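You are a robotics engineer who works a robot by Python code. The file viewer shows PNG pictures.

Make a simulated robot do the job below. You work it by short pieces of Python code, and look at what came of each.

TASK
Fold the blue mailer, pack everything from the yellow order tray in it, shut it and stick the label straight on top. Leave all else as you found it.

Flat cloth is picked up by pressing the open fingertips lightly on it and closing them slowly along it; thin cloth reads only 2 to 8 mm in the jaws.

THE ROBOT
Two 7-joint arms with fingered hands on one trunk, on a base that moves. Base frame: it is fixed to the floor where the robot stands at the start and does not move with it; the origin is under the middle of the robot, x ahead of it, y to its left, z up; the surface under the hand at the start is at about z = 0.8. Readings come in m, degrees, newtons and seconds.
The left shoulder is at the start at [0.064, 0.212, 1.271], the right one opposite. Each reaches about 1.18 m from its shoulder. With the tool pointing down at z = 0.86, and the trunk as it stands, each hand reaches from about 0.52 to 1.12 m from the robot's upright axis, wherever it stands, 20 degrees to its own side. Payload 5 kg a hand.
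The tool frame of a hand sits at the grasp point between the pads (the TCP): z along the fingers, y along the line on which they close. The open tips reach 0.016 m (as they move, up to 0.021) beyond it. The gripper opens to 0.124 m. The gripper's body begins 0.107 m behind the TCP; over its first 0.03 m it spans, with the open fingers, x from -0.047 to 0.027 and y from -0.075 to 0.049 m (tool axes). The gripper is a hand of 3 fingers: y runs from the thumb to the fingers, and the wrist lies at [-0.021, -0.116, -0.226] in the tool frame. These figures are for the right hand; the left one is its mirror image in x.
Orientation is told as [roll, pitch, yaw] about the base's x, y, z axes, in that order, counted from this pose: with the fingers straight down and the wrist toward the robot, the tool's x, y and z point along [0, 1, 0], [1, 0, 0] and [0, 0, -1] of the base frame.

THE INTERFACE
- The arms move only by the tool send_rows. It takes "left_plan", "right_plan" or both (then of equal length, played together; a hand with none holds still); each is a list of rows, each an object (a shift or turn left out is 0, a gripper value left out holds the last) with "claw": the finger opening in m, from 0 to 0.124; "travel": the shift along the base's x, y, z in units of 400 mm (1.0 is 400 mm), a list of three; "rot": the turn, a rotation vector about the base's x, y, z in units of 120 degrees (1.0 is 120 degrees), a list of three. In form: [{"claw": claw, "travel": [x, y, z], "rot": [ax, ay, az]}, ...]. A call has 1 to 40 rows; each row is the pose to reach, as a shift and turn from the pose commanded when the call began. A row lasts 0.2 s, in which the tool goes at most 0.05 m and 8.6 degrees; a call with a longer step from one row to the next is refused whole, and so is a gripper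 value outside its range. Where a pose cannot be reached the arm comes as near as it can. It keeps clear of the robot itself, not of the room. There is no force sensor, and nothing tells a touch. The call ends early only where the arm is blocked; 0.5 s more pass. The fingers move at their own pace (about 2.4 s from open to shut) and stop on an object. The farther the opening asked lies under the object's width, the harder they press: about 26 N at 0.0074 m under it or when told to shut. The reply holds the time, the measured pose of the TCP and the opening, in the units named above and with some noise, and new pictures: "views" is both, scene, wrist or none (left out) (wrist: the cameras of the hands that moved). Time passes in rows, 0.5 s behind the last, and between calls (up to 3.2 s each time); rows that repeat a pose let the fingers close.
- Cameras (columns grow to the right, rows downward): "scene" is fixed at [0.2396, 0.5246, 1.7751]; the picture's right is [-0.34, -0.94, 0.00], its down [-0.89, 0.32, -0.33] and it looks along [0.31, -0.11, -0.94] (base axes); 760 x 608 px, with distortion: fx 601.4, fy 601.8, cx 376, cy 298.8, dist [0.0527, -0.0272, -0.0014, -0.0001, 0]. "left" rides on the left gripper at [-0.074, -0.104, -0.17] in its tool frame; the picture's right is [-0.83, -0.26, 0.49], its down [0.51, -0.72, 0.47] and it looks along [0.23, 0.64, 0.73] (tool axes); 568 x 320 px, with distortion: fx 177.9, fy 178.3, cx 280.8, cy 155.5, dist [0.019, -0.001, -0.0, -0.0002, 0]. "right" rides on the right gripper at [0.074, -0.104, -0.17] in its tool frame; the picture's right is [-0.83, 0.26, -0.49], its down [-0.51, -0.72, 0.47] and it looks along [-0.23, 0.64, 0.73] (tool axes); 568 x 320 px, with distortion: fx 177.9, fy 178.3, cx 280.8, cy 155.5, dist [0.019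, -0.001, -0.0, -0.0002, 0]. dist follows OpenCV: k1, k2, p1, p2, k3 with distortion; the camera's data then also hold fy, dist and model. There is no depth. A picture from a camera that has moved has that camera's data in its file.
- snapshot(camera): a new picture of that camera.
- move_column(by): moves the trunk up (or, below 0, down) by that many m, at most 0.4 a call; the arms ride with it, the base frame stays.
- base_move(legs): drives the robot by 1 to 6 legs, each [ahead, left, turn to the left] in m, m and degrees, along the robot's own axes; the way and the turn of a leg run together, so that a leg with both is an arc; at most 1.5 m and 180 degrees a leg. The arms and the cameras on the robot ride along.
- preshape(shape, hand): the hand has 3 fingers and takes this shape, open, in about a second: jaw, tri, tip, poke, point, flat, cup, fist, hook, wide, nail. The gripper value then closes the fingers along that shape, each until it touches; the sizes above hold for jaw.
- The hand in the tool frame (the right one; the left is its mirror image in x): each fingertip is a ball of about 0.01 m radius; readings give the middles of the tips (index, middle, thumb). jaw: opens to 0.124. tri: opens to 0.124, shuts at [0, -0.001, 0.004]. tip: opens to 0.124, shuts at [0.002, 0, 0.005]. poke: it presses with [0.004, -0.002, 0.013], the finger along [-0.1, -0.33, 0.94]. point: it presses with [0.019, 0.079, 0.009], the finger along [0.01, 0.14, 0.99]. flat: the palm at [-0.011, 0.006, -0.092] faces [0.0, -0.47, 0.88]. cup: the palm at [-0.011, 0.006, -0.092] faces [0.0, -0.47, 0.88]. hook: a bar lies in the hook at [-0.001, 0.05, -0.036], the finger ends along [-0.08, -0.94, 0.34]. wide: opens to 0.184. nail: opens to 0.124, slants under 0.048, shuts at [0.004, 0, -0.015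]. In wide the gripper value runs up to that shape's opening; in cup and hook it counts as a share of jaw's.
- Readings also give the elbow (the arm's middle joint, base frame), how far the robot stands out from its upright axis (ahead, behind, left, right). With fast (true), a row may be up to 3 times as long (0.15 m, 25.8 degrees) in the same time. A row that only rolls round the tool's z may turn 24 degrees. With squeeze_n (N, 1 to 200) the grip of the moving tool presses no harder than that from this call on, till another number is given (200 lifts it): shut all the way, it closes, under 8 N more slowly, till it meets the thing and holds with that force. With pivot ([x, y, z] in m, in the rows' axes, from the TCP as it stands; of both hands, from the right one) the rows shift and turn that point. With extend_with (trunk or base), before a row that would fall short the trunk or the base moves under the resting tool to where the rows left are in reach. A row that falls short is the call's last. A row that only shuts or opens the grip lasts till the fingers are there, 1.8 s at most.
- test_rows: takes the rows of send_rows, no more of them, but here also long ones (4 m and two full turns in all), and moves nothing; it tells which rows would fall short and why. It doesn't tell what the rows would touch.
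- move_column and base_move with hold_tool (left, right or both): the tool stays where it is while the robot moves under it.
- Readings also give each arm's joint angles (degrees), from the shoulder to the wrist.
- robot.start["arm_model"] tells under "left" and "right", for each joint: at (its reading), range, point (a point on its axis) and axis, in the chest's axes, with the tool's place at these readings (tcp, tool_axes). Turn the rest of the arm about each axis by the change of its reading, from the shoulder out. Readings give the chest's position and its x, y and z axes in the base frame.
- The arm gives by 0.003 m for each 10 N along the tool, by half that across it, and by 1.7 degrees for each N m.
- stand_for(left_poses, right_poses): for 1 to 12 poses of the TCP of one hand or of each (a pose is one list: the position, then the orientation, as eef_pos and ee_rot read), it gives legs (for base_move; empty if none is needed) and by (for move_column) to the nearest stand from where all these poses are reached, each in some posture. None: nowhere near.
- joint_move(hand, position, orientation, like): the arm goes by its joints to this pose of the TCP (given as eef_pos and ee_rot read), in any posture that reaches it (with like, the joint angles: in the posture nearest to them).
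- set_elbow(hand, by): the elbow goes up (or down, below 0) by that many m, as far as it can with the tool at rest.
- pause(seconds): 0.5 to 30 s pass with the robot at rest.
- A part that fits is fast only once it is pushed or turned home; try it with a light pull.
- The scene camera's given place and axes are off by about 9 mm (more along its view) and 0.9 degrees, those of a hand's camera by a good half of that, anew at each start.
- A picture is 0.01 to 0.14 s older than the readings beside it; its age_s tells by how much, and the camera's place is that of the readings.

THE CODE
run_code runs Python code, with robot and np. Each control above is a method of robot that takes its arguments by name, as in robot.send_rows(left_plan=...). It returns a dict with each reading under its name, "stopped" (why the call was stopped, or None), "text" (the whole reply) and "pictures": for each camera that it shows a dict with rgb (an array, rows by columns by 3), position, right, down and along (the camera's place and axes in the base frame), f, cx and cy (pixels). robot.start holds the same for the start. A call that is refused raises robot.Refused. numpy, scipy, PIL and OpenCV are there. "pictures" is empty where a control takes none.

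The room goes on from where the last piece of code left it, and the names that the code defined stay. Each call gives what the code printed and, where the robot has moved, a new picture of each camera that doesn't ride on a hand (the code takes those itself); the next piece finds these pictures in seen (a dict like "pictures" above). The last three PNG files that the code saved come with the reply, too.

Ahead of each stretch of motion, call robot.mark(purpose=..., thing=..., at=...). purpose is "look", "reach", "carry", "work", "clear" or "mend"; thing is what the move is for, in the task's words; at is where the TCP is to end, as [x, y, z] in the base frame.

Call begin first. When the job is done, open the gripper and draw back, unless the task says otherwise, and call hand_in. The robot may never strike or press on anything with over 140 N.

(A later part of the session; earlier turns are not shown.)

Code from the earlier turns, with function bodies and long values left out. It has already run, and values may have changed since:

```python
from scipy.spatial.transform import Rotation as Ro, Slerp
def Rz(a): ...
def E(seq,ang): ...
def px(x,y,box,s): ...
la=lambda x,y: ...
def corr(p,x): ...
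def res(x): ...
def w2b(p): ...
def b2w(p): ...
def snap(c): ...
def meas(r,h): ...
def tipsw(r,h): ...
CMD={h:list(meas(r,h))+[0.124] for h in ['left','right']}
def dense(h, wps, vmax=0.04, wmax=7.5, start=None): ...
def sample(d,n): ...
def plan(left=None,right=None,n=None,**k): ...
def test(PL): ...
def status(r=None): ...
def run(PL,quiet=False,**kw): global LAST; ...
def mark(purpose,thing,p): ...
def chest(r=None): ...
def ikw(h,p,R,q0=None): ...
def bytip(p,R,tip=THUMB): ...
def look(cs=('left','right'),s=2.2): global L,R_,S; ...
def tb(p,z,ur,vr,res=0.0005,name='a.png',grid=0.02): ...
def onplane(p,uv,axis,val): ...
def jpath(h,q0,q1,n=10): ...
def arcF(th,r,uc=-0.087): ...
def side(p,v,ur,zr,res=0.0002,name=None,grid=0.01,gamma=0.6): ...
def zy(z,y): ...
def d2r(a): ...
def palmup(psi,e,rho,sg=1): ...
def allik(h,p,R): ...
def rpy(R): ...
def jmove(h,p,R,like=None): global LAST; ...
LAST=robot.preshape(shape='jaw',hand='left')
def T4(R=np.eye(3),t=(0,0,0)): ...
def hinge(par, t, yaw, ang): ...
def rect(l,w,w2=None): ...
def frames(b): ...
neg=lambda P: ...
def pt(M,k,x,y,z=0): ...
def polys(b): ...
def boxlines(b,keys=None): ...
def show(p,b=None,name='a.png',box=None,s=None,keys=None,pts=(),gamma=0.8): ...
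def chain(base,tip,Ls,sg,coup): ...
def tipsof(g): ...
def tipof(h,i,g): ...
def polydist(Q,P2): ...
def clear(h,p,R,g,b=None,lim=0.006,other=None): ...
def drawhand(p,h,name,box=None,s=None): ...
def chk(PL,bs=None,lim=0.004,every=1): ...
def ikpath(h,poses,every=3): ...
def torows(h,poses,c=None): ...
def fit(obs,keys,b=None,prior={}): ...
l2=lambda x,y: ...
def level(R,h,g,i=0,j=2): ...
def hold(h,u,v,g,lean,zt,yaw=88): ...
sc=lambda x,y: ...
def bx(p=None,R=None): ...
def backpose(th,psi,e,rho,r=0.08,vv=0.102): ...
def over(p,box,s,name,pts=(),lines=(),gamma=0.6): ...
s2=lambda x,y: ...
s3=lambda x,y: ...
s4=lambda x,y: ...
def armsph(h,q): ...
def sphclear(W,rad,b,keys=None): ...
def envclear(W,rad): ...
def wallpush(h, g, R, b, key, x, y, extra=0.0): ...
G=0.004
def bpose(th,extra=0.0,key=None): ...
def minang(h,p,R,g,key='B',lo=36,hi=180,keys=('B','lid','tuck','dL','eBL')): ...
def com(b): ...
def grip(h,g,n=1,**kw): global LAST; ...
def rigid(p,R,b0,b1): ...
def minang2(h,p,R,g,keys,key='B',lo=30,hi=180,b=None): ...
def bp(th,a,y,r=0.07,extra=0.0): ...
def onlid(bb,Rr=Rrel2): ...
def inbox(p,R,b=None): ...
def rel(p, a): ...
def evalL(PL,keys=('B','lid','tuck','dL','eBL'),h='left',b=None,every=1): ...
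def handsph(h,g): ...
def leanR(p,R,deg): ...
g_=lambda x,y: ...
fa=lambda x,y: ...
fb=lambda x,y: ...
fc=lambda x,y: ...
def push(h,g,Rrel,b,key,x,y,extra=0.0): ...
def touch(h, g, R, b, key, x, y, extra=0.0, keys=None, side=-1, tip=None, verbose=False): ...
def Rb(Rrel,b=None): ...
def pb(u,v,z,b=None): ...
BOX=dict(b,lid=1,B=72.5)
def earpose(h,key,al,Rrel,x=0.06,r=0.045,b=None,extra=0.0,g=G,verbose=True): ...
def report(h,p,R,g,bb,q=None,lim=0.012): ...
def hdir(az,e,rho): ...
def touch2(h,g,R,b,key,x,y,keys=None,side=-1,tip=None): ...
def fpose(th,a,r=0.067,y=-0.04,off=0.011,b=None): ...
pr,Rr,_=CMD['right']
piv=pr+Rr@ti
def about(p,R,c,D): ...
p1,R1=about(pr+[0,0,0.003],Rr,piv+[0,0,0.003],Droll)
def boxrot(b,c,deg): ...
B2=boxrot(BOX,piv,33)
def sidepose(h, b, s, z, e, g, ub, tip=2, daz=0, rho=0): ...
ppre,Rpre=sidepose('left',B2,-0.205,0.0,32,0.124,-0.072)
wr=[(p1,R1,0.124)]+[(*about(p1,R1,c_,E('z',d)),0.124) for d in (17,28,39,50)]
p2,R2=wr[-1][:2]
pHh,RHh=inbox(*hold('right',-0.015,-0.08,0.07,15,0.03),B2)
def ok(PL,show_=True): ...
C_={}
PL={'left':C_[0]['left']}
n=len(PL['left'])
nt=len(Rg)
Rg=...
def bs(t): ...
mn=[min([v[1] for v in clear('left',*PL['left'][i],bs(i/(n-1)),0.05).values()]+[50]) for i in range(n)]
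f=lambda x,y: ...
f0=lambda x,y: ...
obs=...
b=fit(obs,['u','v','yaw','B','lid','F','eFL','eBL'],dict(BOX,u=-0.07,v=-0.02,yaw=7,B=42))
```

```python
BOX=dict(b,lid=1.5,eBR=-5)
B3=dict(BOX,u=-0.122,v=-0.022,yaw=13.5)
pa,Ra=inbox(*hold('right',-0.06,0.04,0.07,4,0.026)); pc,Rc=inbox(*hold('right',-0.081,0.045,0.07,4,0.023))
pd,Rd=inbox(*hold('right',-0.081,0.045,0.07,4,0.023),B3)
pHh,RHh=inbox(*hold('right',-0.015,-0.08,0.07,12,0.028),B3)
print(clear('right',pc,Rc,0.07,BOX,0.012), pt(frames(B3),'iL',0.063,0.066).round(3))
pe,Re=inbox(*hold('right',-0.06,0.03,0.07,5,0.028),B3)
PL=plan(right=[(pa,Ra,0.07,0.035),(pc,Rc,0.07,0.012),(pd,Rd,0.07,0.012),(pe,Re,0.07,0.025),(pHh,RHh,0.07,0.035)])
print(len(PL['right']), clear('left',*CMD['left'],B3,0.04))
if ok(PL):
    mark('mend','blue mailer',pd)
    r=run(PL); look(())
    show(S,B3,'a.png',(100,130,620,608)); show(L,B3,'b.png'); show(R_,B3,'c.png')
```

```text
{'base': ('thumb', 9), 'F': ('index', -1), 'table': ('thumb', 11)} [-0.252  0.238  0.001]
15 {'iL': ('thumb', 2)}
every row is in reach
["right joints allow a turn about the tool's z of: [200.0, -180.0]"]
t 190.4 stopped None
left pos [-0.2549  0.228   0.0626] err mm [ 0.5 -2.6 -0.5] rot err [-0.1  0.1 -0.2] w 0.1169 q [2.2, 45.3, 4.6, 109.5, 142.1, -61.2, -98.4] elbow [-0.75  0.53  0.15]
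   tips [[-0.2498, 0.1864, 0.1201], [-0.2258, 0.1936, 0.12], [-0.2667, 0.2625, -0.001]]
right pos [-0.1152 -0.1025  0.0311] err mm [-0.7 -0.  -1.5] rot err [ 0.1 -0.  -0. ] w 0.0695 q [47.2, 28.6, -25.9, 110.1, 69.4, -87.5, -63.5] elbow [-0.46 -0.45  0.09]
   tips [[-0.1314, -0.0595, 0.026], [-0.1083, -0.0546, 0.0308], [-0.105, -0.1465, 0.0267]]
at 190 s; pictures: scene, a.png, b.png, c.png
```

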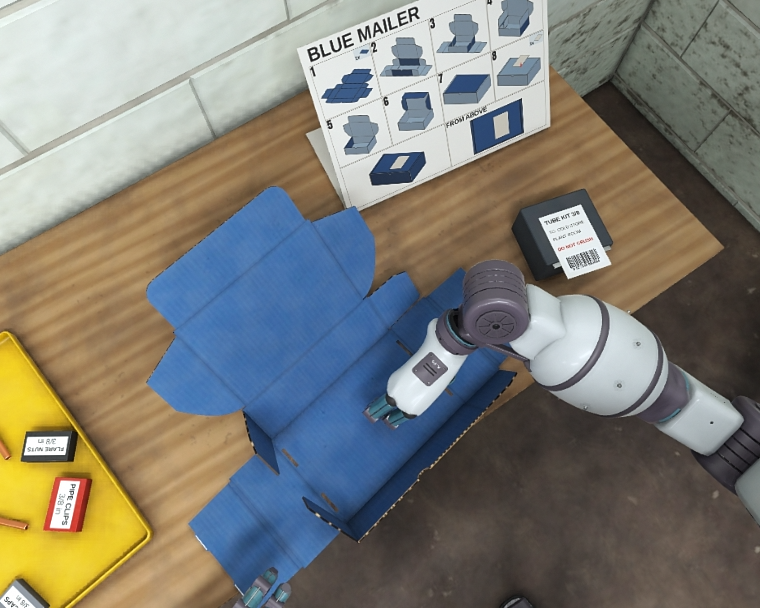

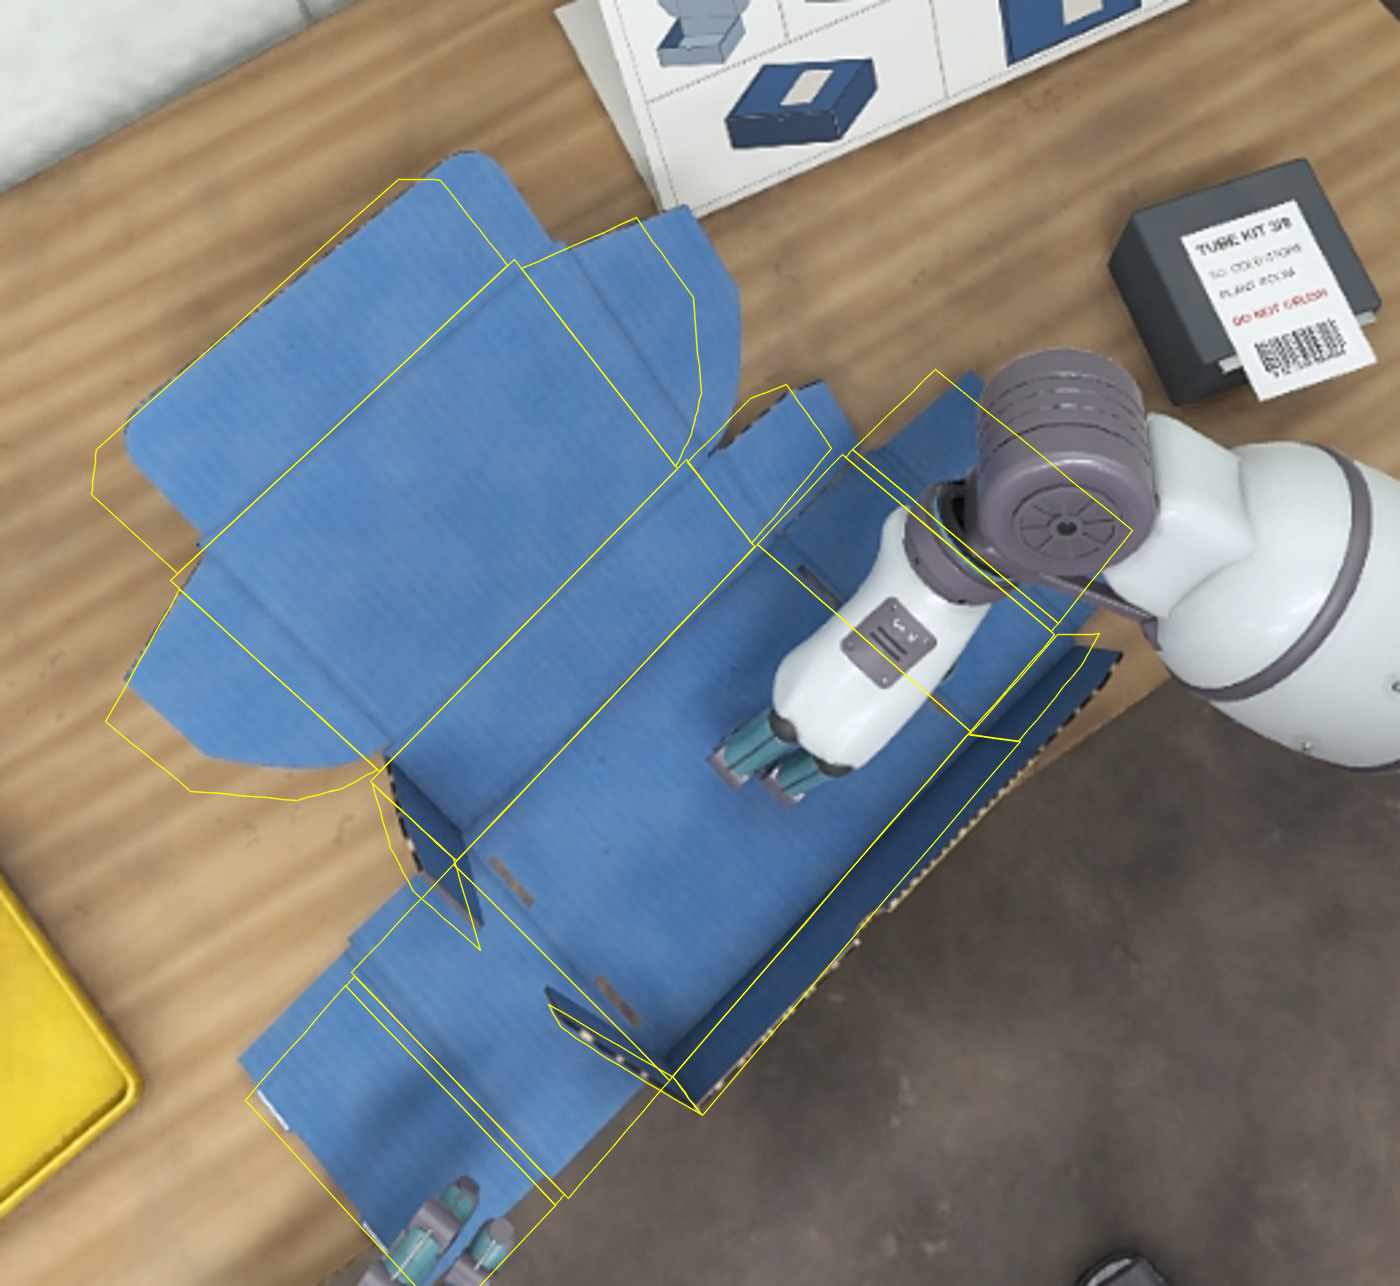

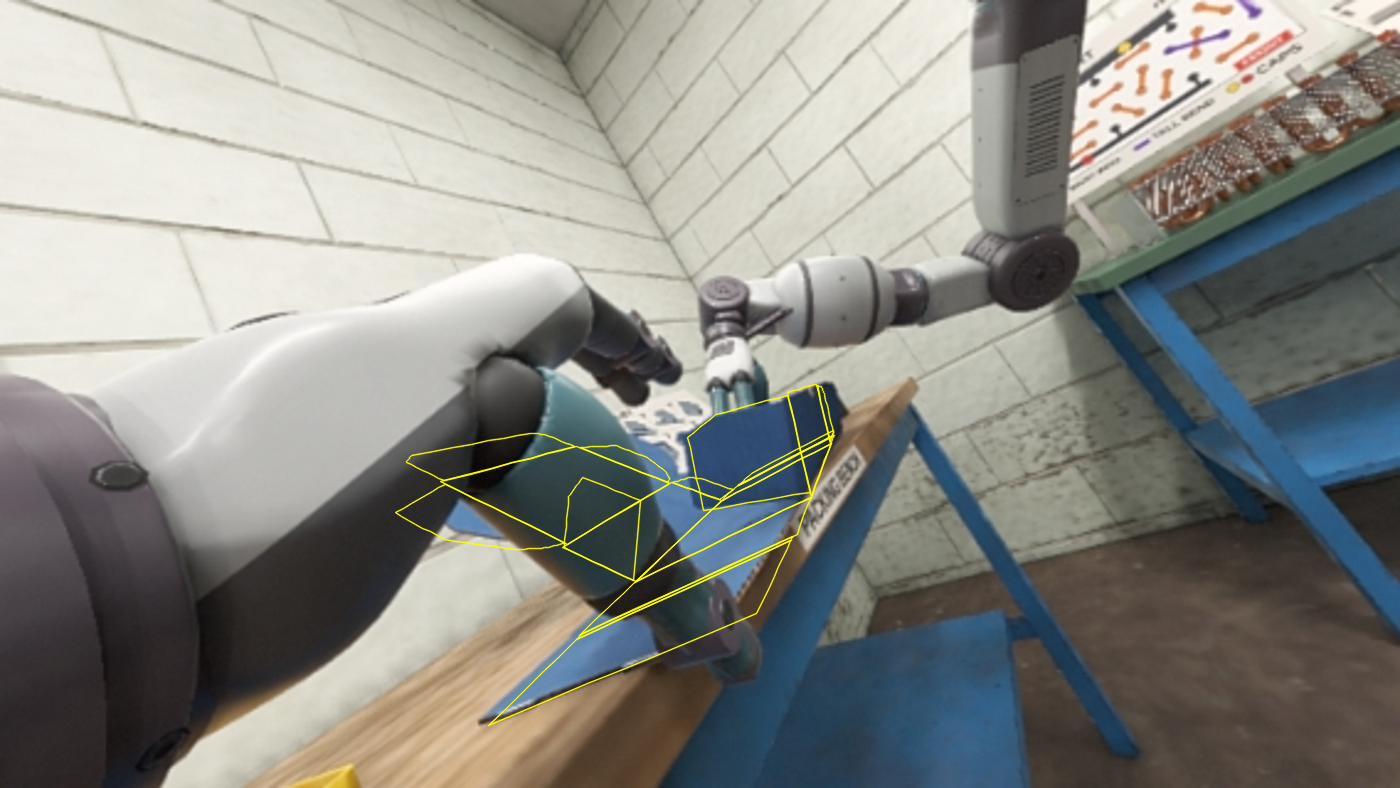

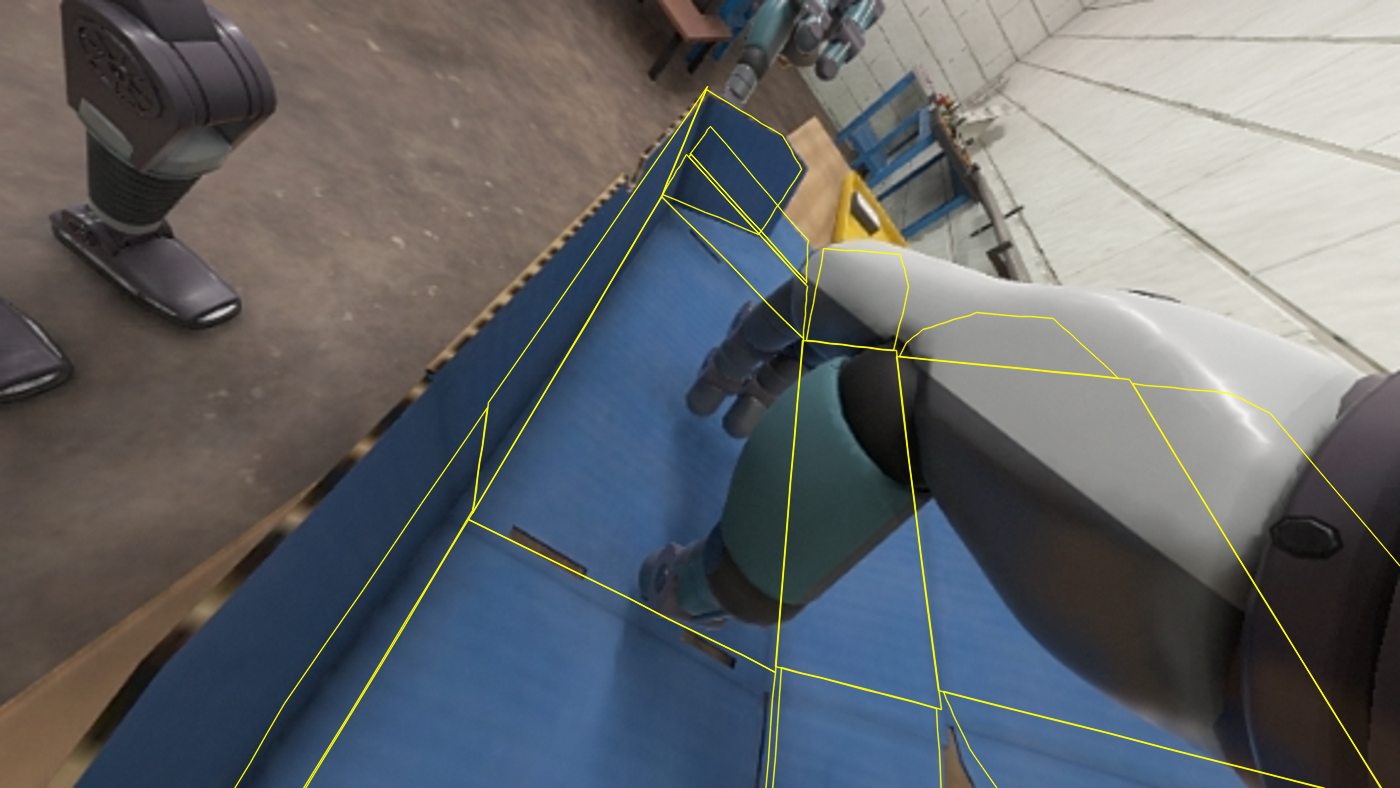

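```python
f=lambda x,y:px(x,y,(100,130),1400/520)
obs=[(S,('iL',0.078,-0.081),f(238,1058)),(S,('base',0.087,0.132),f(465,828)),(S,('base',0.087,-0.132),f(781,537)),(S,('iR',0.078,0.081),f(974,371)),
(S,('dL',0.071,-0.137),f(124,681)),(S,('lid',0.169,0.122),f(198,544)),(S,('F',0.08,-0.1295),f(697,1108)),(S,('eFR',0.083,-0.062),f(1119,655)),(S,('eFL',0.083,0.062),f(547,990)),(S,('eBL',0.083,-0.004),f(482,925)),(S,('dR',0.071,0.137),f(686,205)),(S,('oL',0.081,-0.087),f(348,941))]
BOX=fit(obs,['u','v','yaw','B','F','eFL','eBL'],B3); show(S,BOX,'a.png',(100,130,620,608)); show(L,BOX,'b.png',(150,150,420,320))
print(pt(frames(BOX),'iL',0.078,0.081).round(3),pt(frames(BOX),'iL',0.063,0.066).round(3),clear('left',*CMD['left'],BOX,0.03))
def curl(gam,x):
    if x<=-0.007: return 0.
    ps=0.
    for _ in range(30): ps=min(100,2*min(gam,70)*max(x+0.003,0)/(x+0.085*np.cos(d2r(ps)) ))
    return ps
def sidestate(gam,ps,b,S_='L'): return dict(b,**{'o'+S_:gam,'s'+S_:ps/2,'i'+S_:ps/2})
def sidetip(h,gam,x,e,g,ub,b=None,off=0.0125,ps=None,daz=0):
    S_='L' if h=='left' else 'R'; sg=1 if h=='left' else -1
    bb=sidestate(gam,curl(gam,x) if ps is None else ps,BOX if b is None else b,S_); M=frames(bb)
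    k='i'+S_ if x>-0.007 else 'o'+S_; xx=x if x>-0.007 else 0.088+x
    R=Rb(hdir(-sg*(90-daz),e,0),bb); return pt(M,k,xx,-sg*ub)-M[k][:3,2]*off-R@tipof(h,2,g),R,bb
q=None; LP=[]
for gam,x,e,ub in [(0,0.062,28,-0.066),(14,0.062,28,-0.062),(29,0.06,28,-0.055),(43,0.05,27,-0.048),(60,0.032,26,-0.042),(80,0.012,25,-0.04),(100,-0.008,25,-0.04),(122,-0.016,28,-0.04)]:
    p,R,bb=sidetip('left',gam,x,e,0.124,ub); print(gam,round(bb['sL']*2),end=' '); q=report('left',p,R,0.124,dict(bb,eFL=max(77,gam),eBL=max(75,gam)),q,0.02); LP.append((p,R,0.124,0.02))
```

```text
{'u': -0.1197, 'v': -0.0285, 'yaw': 9.7, 'B': 47.5, 'F': 72.1, 'eFL': 80.2, 'eBL': 75.3} res [1.  3.9 0.7 2.4 1.9 1.3 3.9 2.2 5.3 0.4 1.  1.9]
[-0.25   0.252  0.001] [-0.232  0.239  0.001] {'iL': ('thumb', 10)}
0 0 [-0.227  0.207  0.054] {'iL': ('thumb', -10), 'table': ('thumb', 6)} arm 165 68 [ 15  27  10 101 127 -83 -86] 0.0
14 13 [-0.222  0.204  0.105] {'iL': ('thumb', -2)} arm 172 92 [ 16  28  12 106 127 -81 -79] 0.0
29 27 [-0.211  0.18   0.153] {'iL': ('thumb', 0)} arm 180 114 [ 19  27  12 111 125 -78 -73] 0.0
43 39 [-0.198  0.144  0.176] {'iL': ('thumb', 0)} arm 189 112 [ 22  25   9 113 122 -75 -70] 0.0
60 46 [-0.186  0.11   0.179] {'iL': ('thumb', 0)} arm 195 102 [ 24  23   6 113 120 -73 -69] 0.0
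80 23 [-0.181  0.09   0.169] {'eFL': ('thumb', 8), 'oL': ('thumb', 11), 'sL': ('thumb', 5), 'iL': ('thumb', 0)} arm 197 88 [ 24  22   3 112 119 -72 -71] 0.0
100 0 [-0.176  0.066  0.149] {'eFL': ('thumb', 0), 'oL': ('thumb', 0), 'sL': ('thumb', 0), 'iL': ('thumb', 2)} arm 195 77 [ 24  21   1 111 118 -70 -73] 0.0
122 0 [-0.171  0.037  0.134] {'eFL': ('thumb', 0), 'oL': ('thumb', 0), 'sL': ('thumb', 3), 'iL': ('thumb', 8)} arm 165 69 [ 25  21  -4 111 114 -67 -73] 0.0
at 190 s; pictures: a.png, b.png
```

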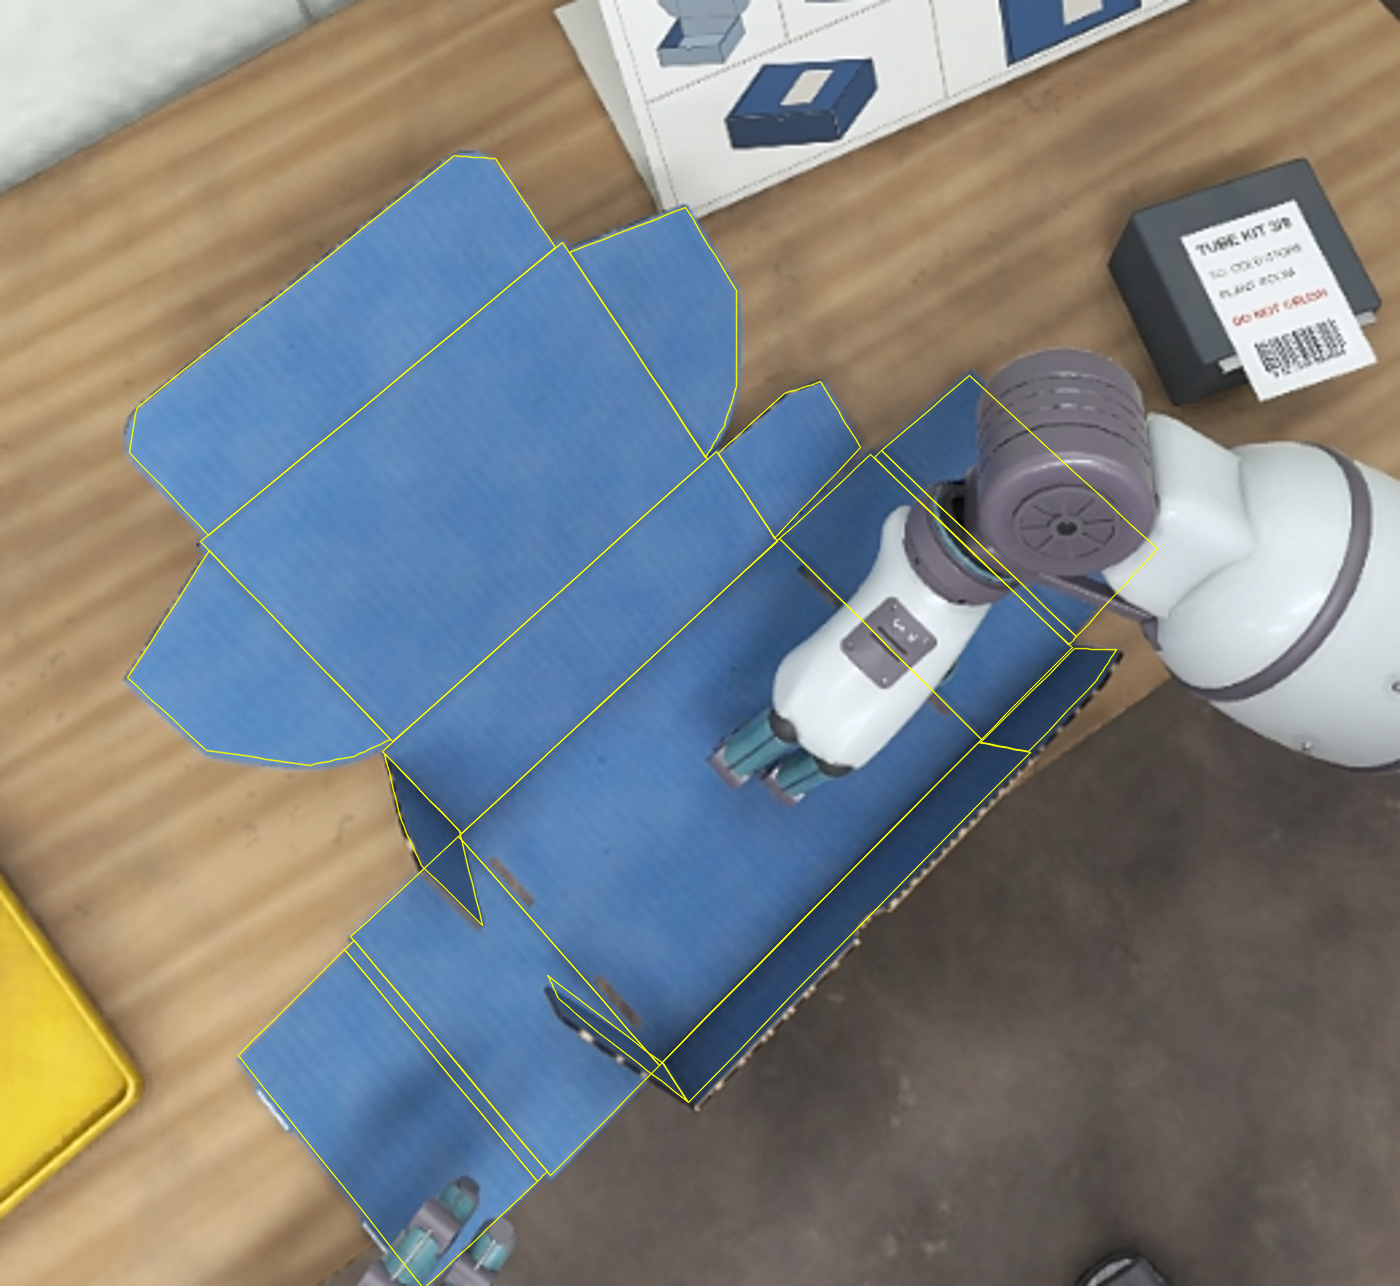

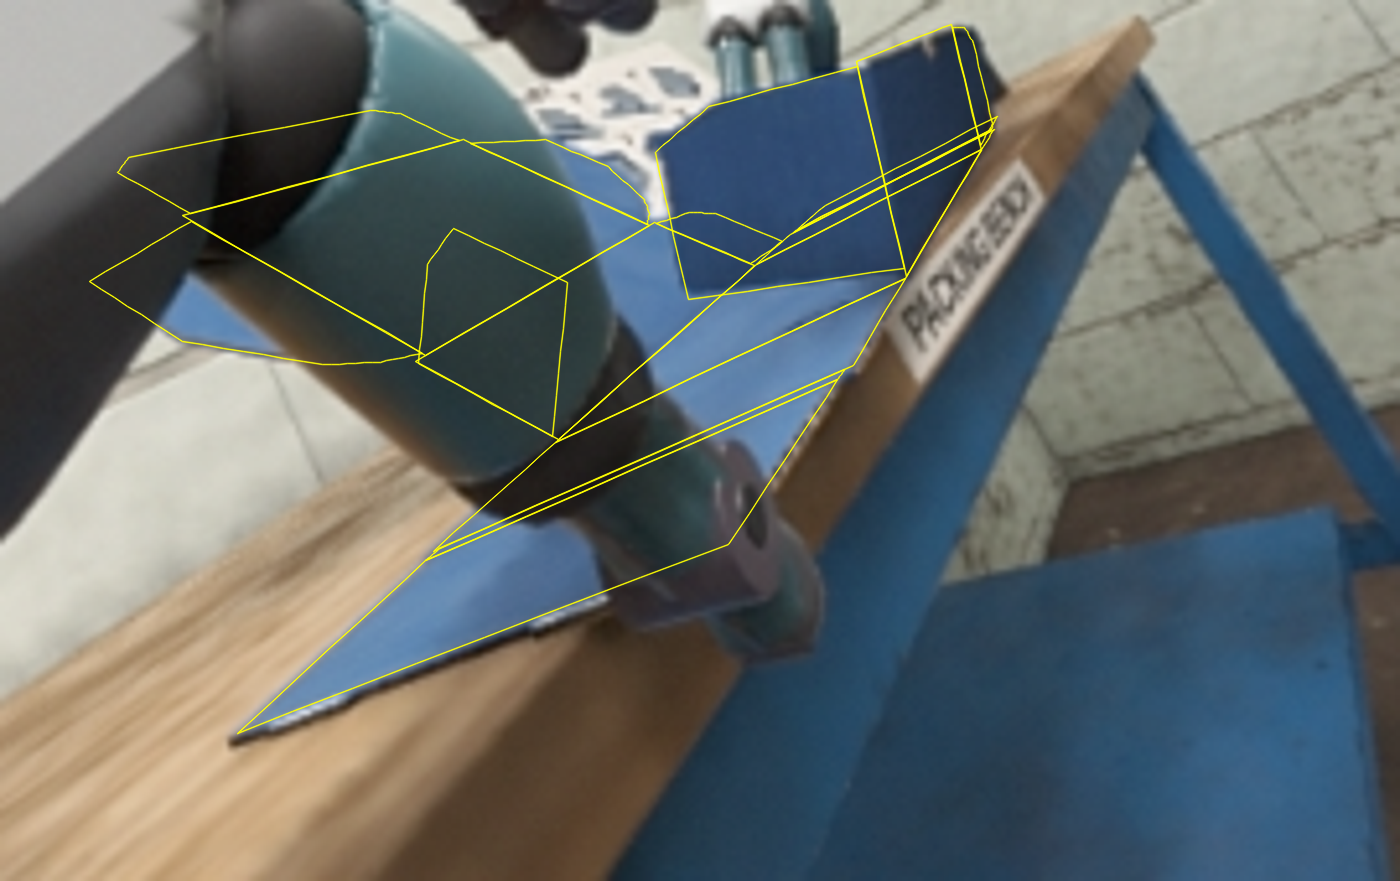

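```python
pH4,RH4=inbox(*hold('right',-0.018,-0.076,0.07,12,0.0065))
R0=Rb(hdir(-90,28,0)); t2=tipof('left',2,0.124)
wl=[(pb(-0.086,0.312,-0.027)-R0@t2,R0,0.124,0.014),(pb(-0.073,0.281,-0.028)-R0@t2,R0,0.124,0.014),(pb(-0.072,0.281,0.004)-R0@t2,R0,0.124,0.012)]
wl+=[(*sidetip('left',gam,x,e,0.124,ub)[:2],0.124,0.018) for gam,x,e,ub in [(14,0.06,28,-0.064),(29,0.058,28,-0.055),(43,0.048,27,-0.048),(60,0.03,26,-0.042)]]
PL=plan(left=wl); n=len(PL['left'])
for i in range(7): print(i,clear('left',*PL['left'][i],BOX,0.02))
PL['right']=sample(dense('right',[(pH4,RH4,0.07)]),3); PL['right']+=[PL['right'][-1]]*(n-3)
if ok(PL):
    mark('work','blue mailer left side wall',PL['left'][-1][0])
    r=run(PL); look(()); bb=sidestate(60,44,BOX)
    show(S,bb,'a.png',(100,130,620,608)); show(L,bb,'b.png'); show(R_,bb,'c.png')
```

```text
0 {'iL': ('thumb', 12)}
1 {'iL': ('thumb', 19), 'table': ('wrist', 16)}
2 {'iL': ('thumb', 12), 'table': ('wrist', 10)}
3 {'iL': ('thumb', 5), 'table': ('wrist', 5)}
4 {'iL': ('thumb', -3), 'table': ('wrist', 8)}
5 {'iL': ('thumb', -12), 'table': ('thumb', 12)}
6 {'iL': ('thumb', -12), 'table': ('thumb', 12)}
every row is in reach
["left joints allow a turn about the tool's z of: [130.0, -80.0]", "right joints allow a turn about the tool's z of: [200.0, -190.0]"]
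t 196.3 stopped None
left pos [-0.1872  0.1127  0.1764] err mm [-0.9  0.5 -0.2] rot err [ 0.2 -0.1 -0. ] w 0.1121 q [24.5, 44.1, -10.1, 113.0, 140.4, -56.3, -85.4] elbow [-0.62  0.52  0.12]
   tips [[-0.1901, 0.0765, 0.2376], [-0.1653, 0.0798, 0.2378], [-0.1927, 0.1398, 0.115]]
right pos [-0.1198 -0.1053  0.0195] err mm [1.3 0.6 8.4] rot err [-0.7 -0.5  0.3] w 0.0703 q [45.3, 29.0, -25.9, 111.7, 66.3, -85.4, -61.0] elbow [-0.48 -0.45  0.08]
   tips [[-0.1331, -0.0614, 0.0137], [-0.1101, -0.0579, 0.0186], [-0.1136, -0.1516, 0.0148]]
at 196 s; pictures: scene, a.png, b.png, c.png
```

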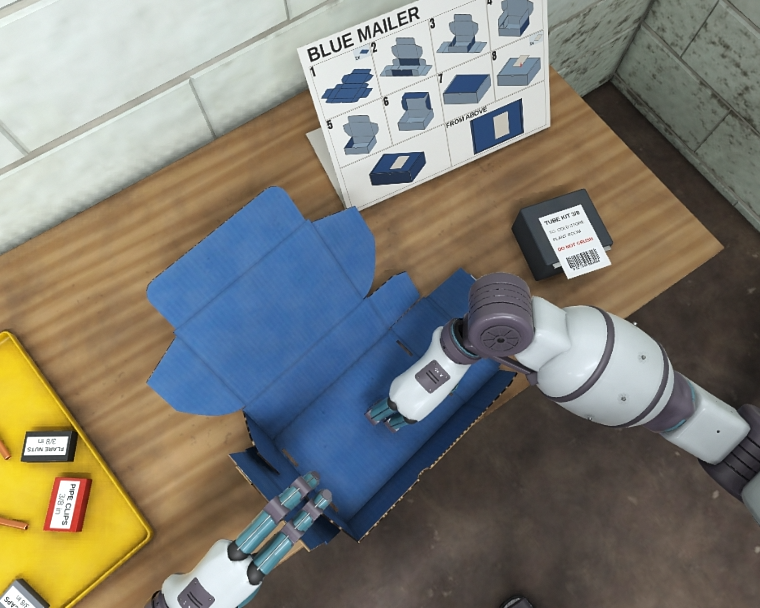

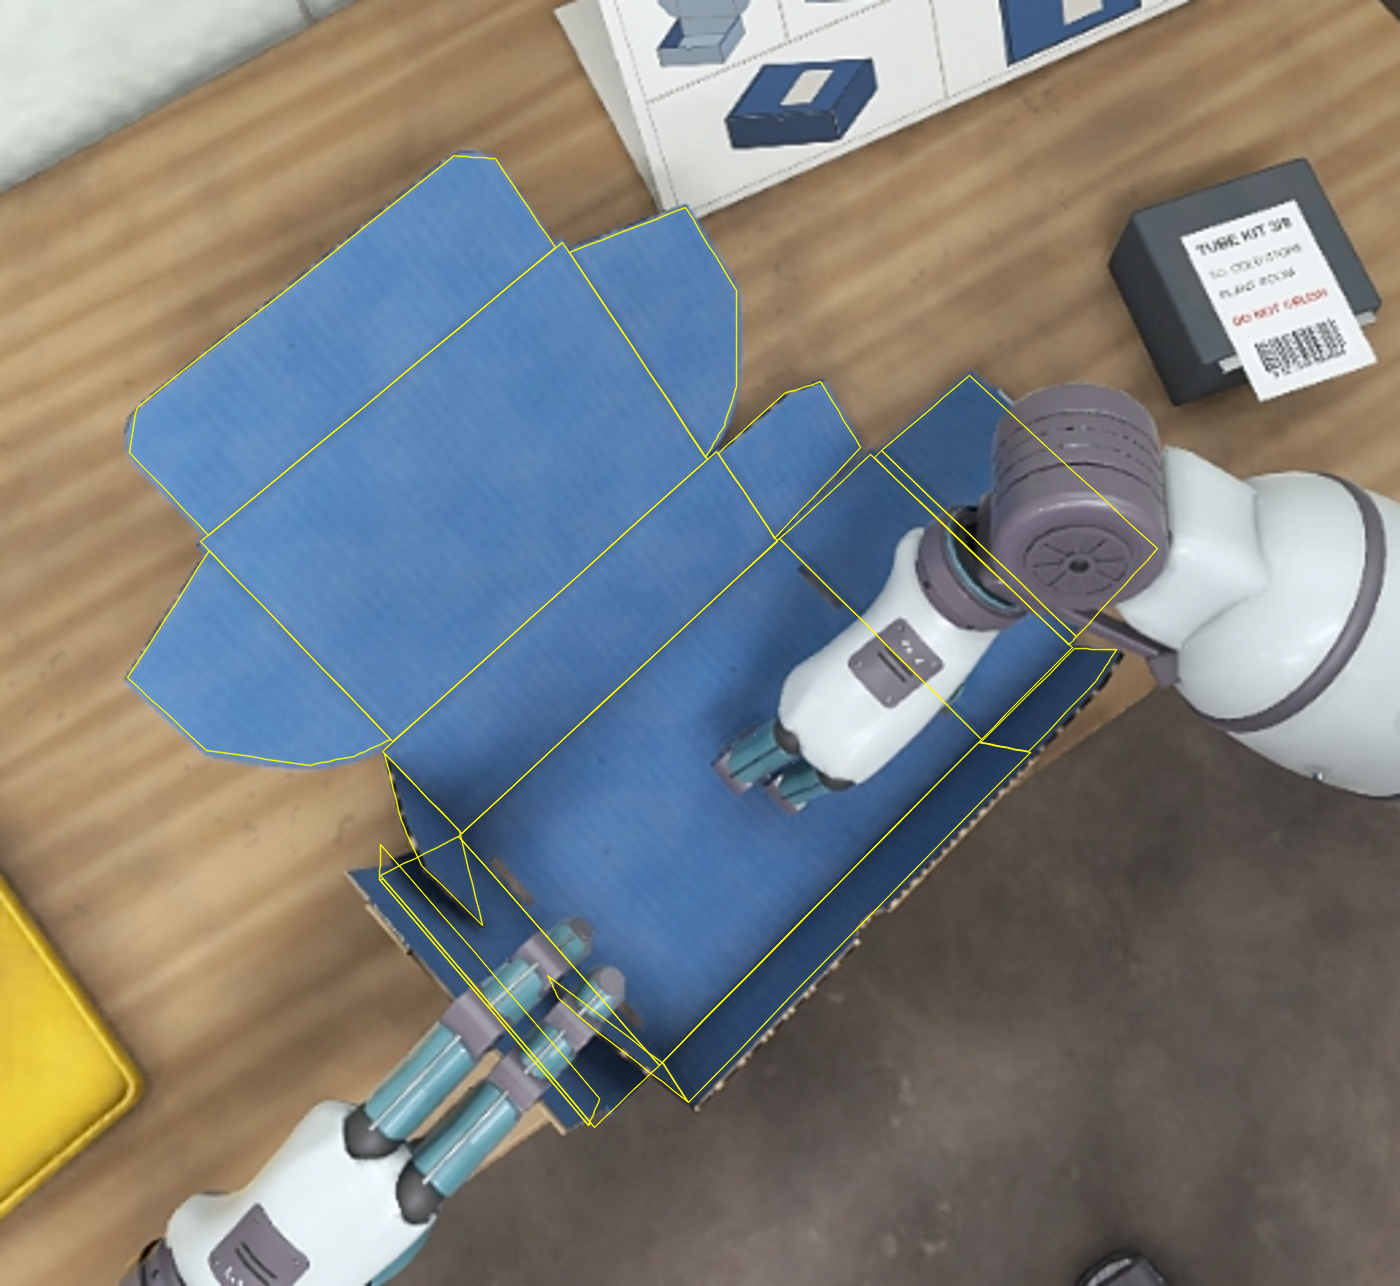

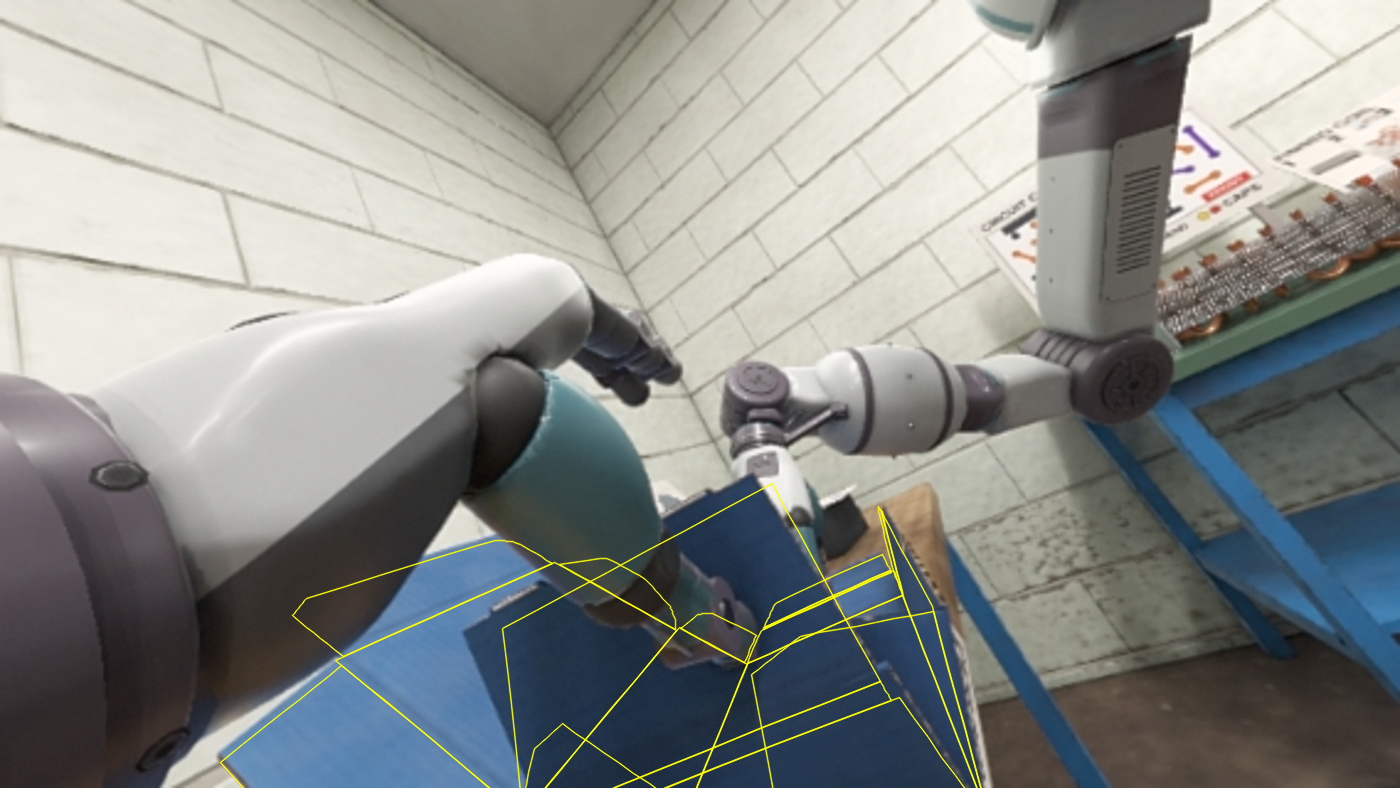

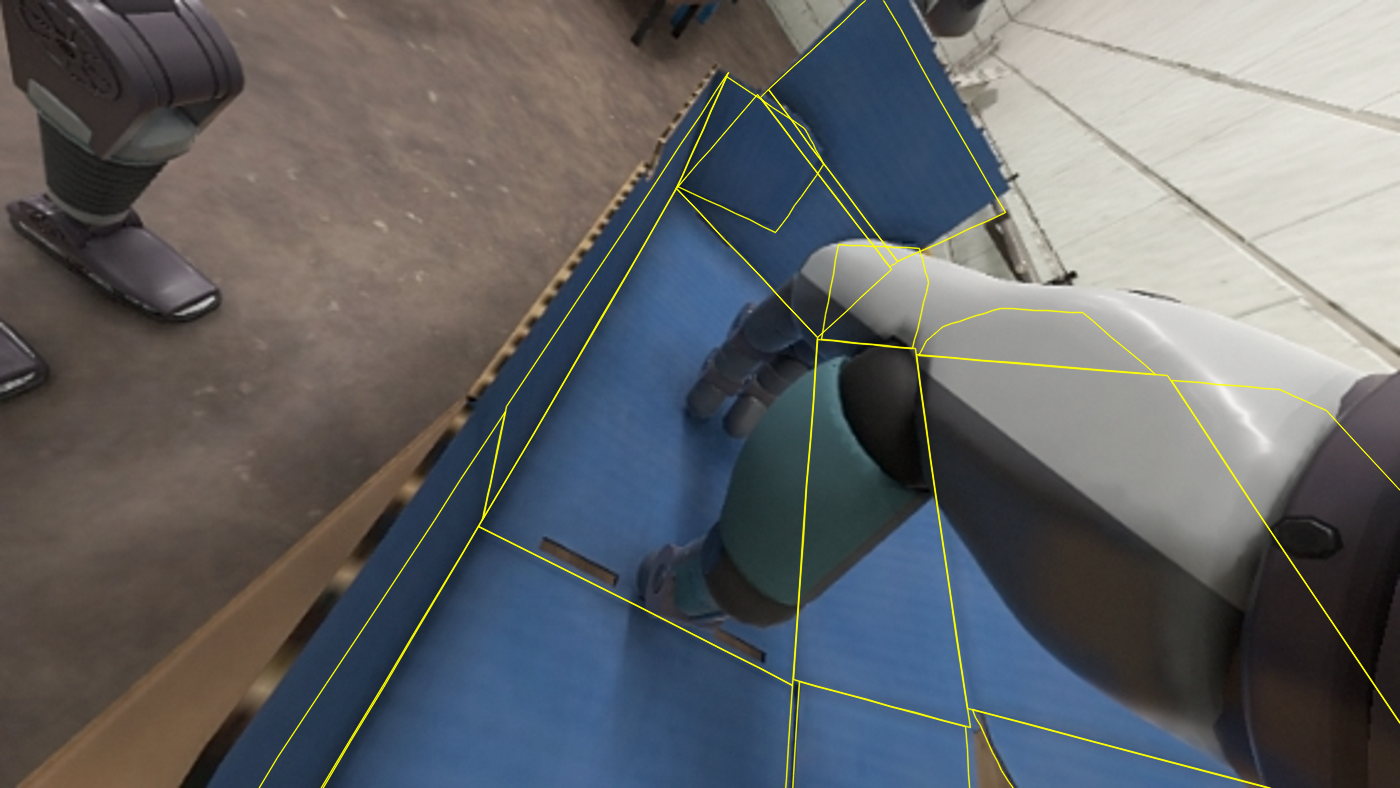

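```python
wl=[(*sidetip('left',gam,x,e,0.124,ub,ps=ps)[:2],0.124,0.016) for gam,x,e,ub,ps in [(78,0.01,25,-0.038,10),(92,-0.009,25,-0.035,0),(106,-0.015,26,-0.035,0)]]
PL=plan(left=wl)
if ok(PL):
    mark('work','blue mailer left side wall',PL['left'][-1][0])
    r=run(PL); look(()); bb=dict(sidestate(106,6,BOX),eFL=106,eBL=106)
    show(S,bb,'a.png',(100,130,620,608)); show(L,bb,'b.png'); show(R_,bb,'c.png')
print(LAST['text'])
```

```text
every row is in reach
["left joints allow a turn about the tool's z of: [130.0, -90.0]"]
t 199.9 stopped None
left pos [-0.1705  0.0612  0.1414] err mm [-0.4  2.2  0.3] rot err [ 0.5  0.  -0.2] w 0.1109 q [28.3, 39.3, -16.6, 109.9, 135.7, -54.1, -86.5] elbow [-0.6   0.48  0.1 ]
   tips [[-0.1734, 0.0247, 0.2025], [-0.1486, 0.0279, 0.2026], [-0.1762, 0.0875, 0.0808]]
right pos [-0.121  -0.1055  0.0204] err mm [0.2 0.4 9.3] rot err [-0.7 -0.4  0. ] w 0.0717 q [45.1, 29.0, -25.8, 111.8, 66.1, -85.3, -60.7] elbow [-0.48 -0.45  0.08]
   tips [[-0.1348, -0.0631, 0.0146], [-0.111, -0.0582, 0.0194], [-0.1141, -0.1515, 0.0156]]
t: 199.9
left_eef_pos: [0.3018, 0.5687, 0.9414]
left_ee_rot: [0.1, -63.5, -66.8]
left_gripper_width: 0.1109
left_shape: jaw
left_fingertips: [[-0.0088, 0.0705, 0.0045], [0.0162, 0.071, 0.0053], [-0.0013, -0.0662, 0.003]]
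left_joint angles: [28.3, 39.3, -16.6, 109.9, 135.7, -54.1, -86.5]
left_elbow: [-0.2147, 0.8772, 0.8993]
right_eef_pos: [0.3897, 0.4186, 0.8204]
right_ee_rot: [-12.2, -1.3, 111.6]
right_gripper_width: 0.0717
right_shape: jaw
right_fingertips: [[0.0092, 0.0438, 0.005], [-0.0155, 0.0455, 0.0054], [0.0003, -0.0466, 0.0038]]
right_joint angles: [45.1, 29.0, -25.8, 111.8, 66.1, -85.3, -60.7]
right_elbow: [0.1273, -0.0029, 0.8832]
left joints allow a turn about the tool's z of: [130.0, -90.0]
trunk travel left (down, up): [-0.463, 0.101]
robot x, y, heading: [-0.2118, 0.3558, 13.7]
stands out: [0.652, 0.26, 0.601, 0.52]
chest position: [-0.1712, 0.3653, 1.2781]
chest axes: [[0.8853, 0.2166, -0.4115], [-0.2379, 0.9713, -0.0006], [0.3995, 0.0984, 0.9114]]
at 200 s; pictures: scene, a.png, b.png, c.png
```

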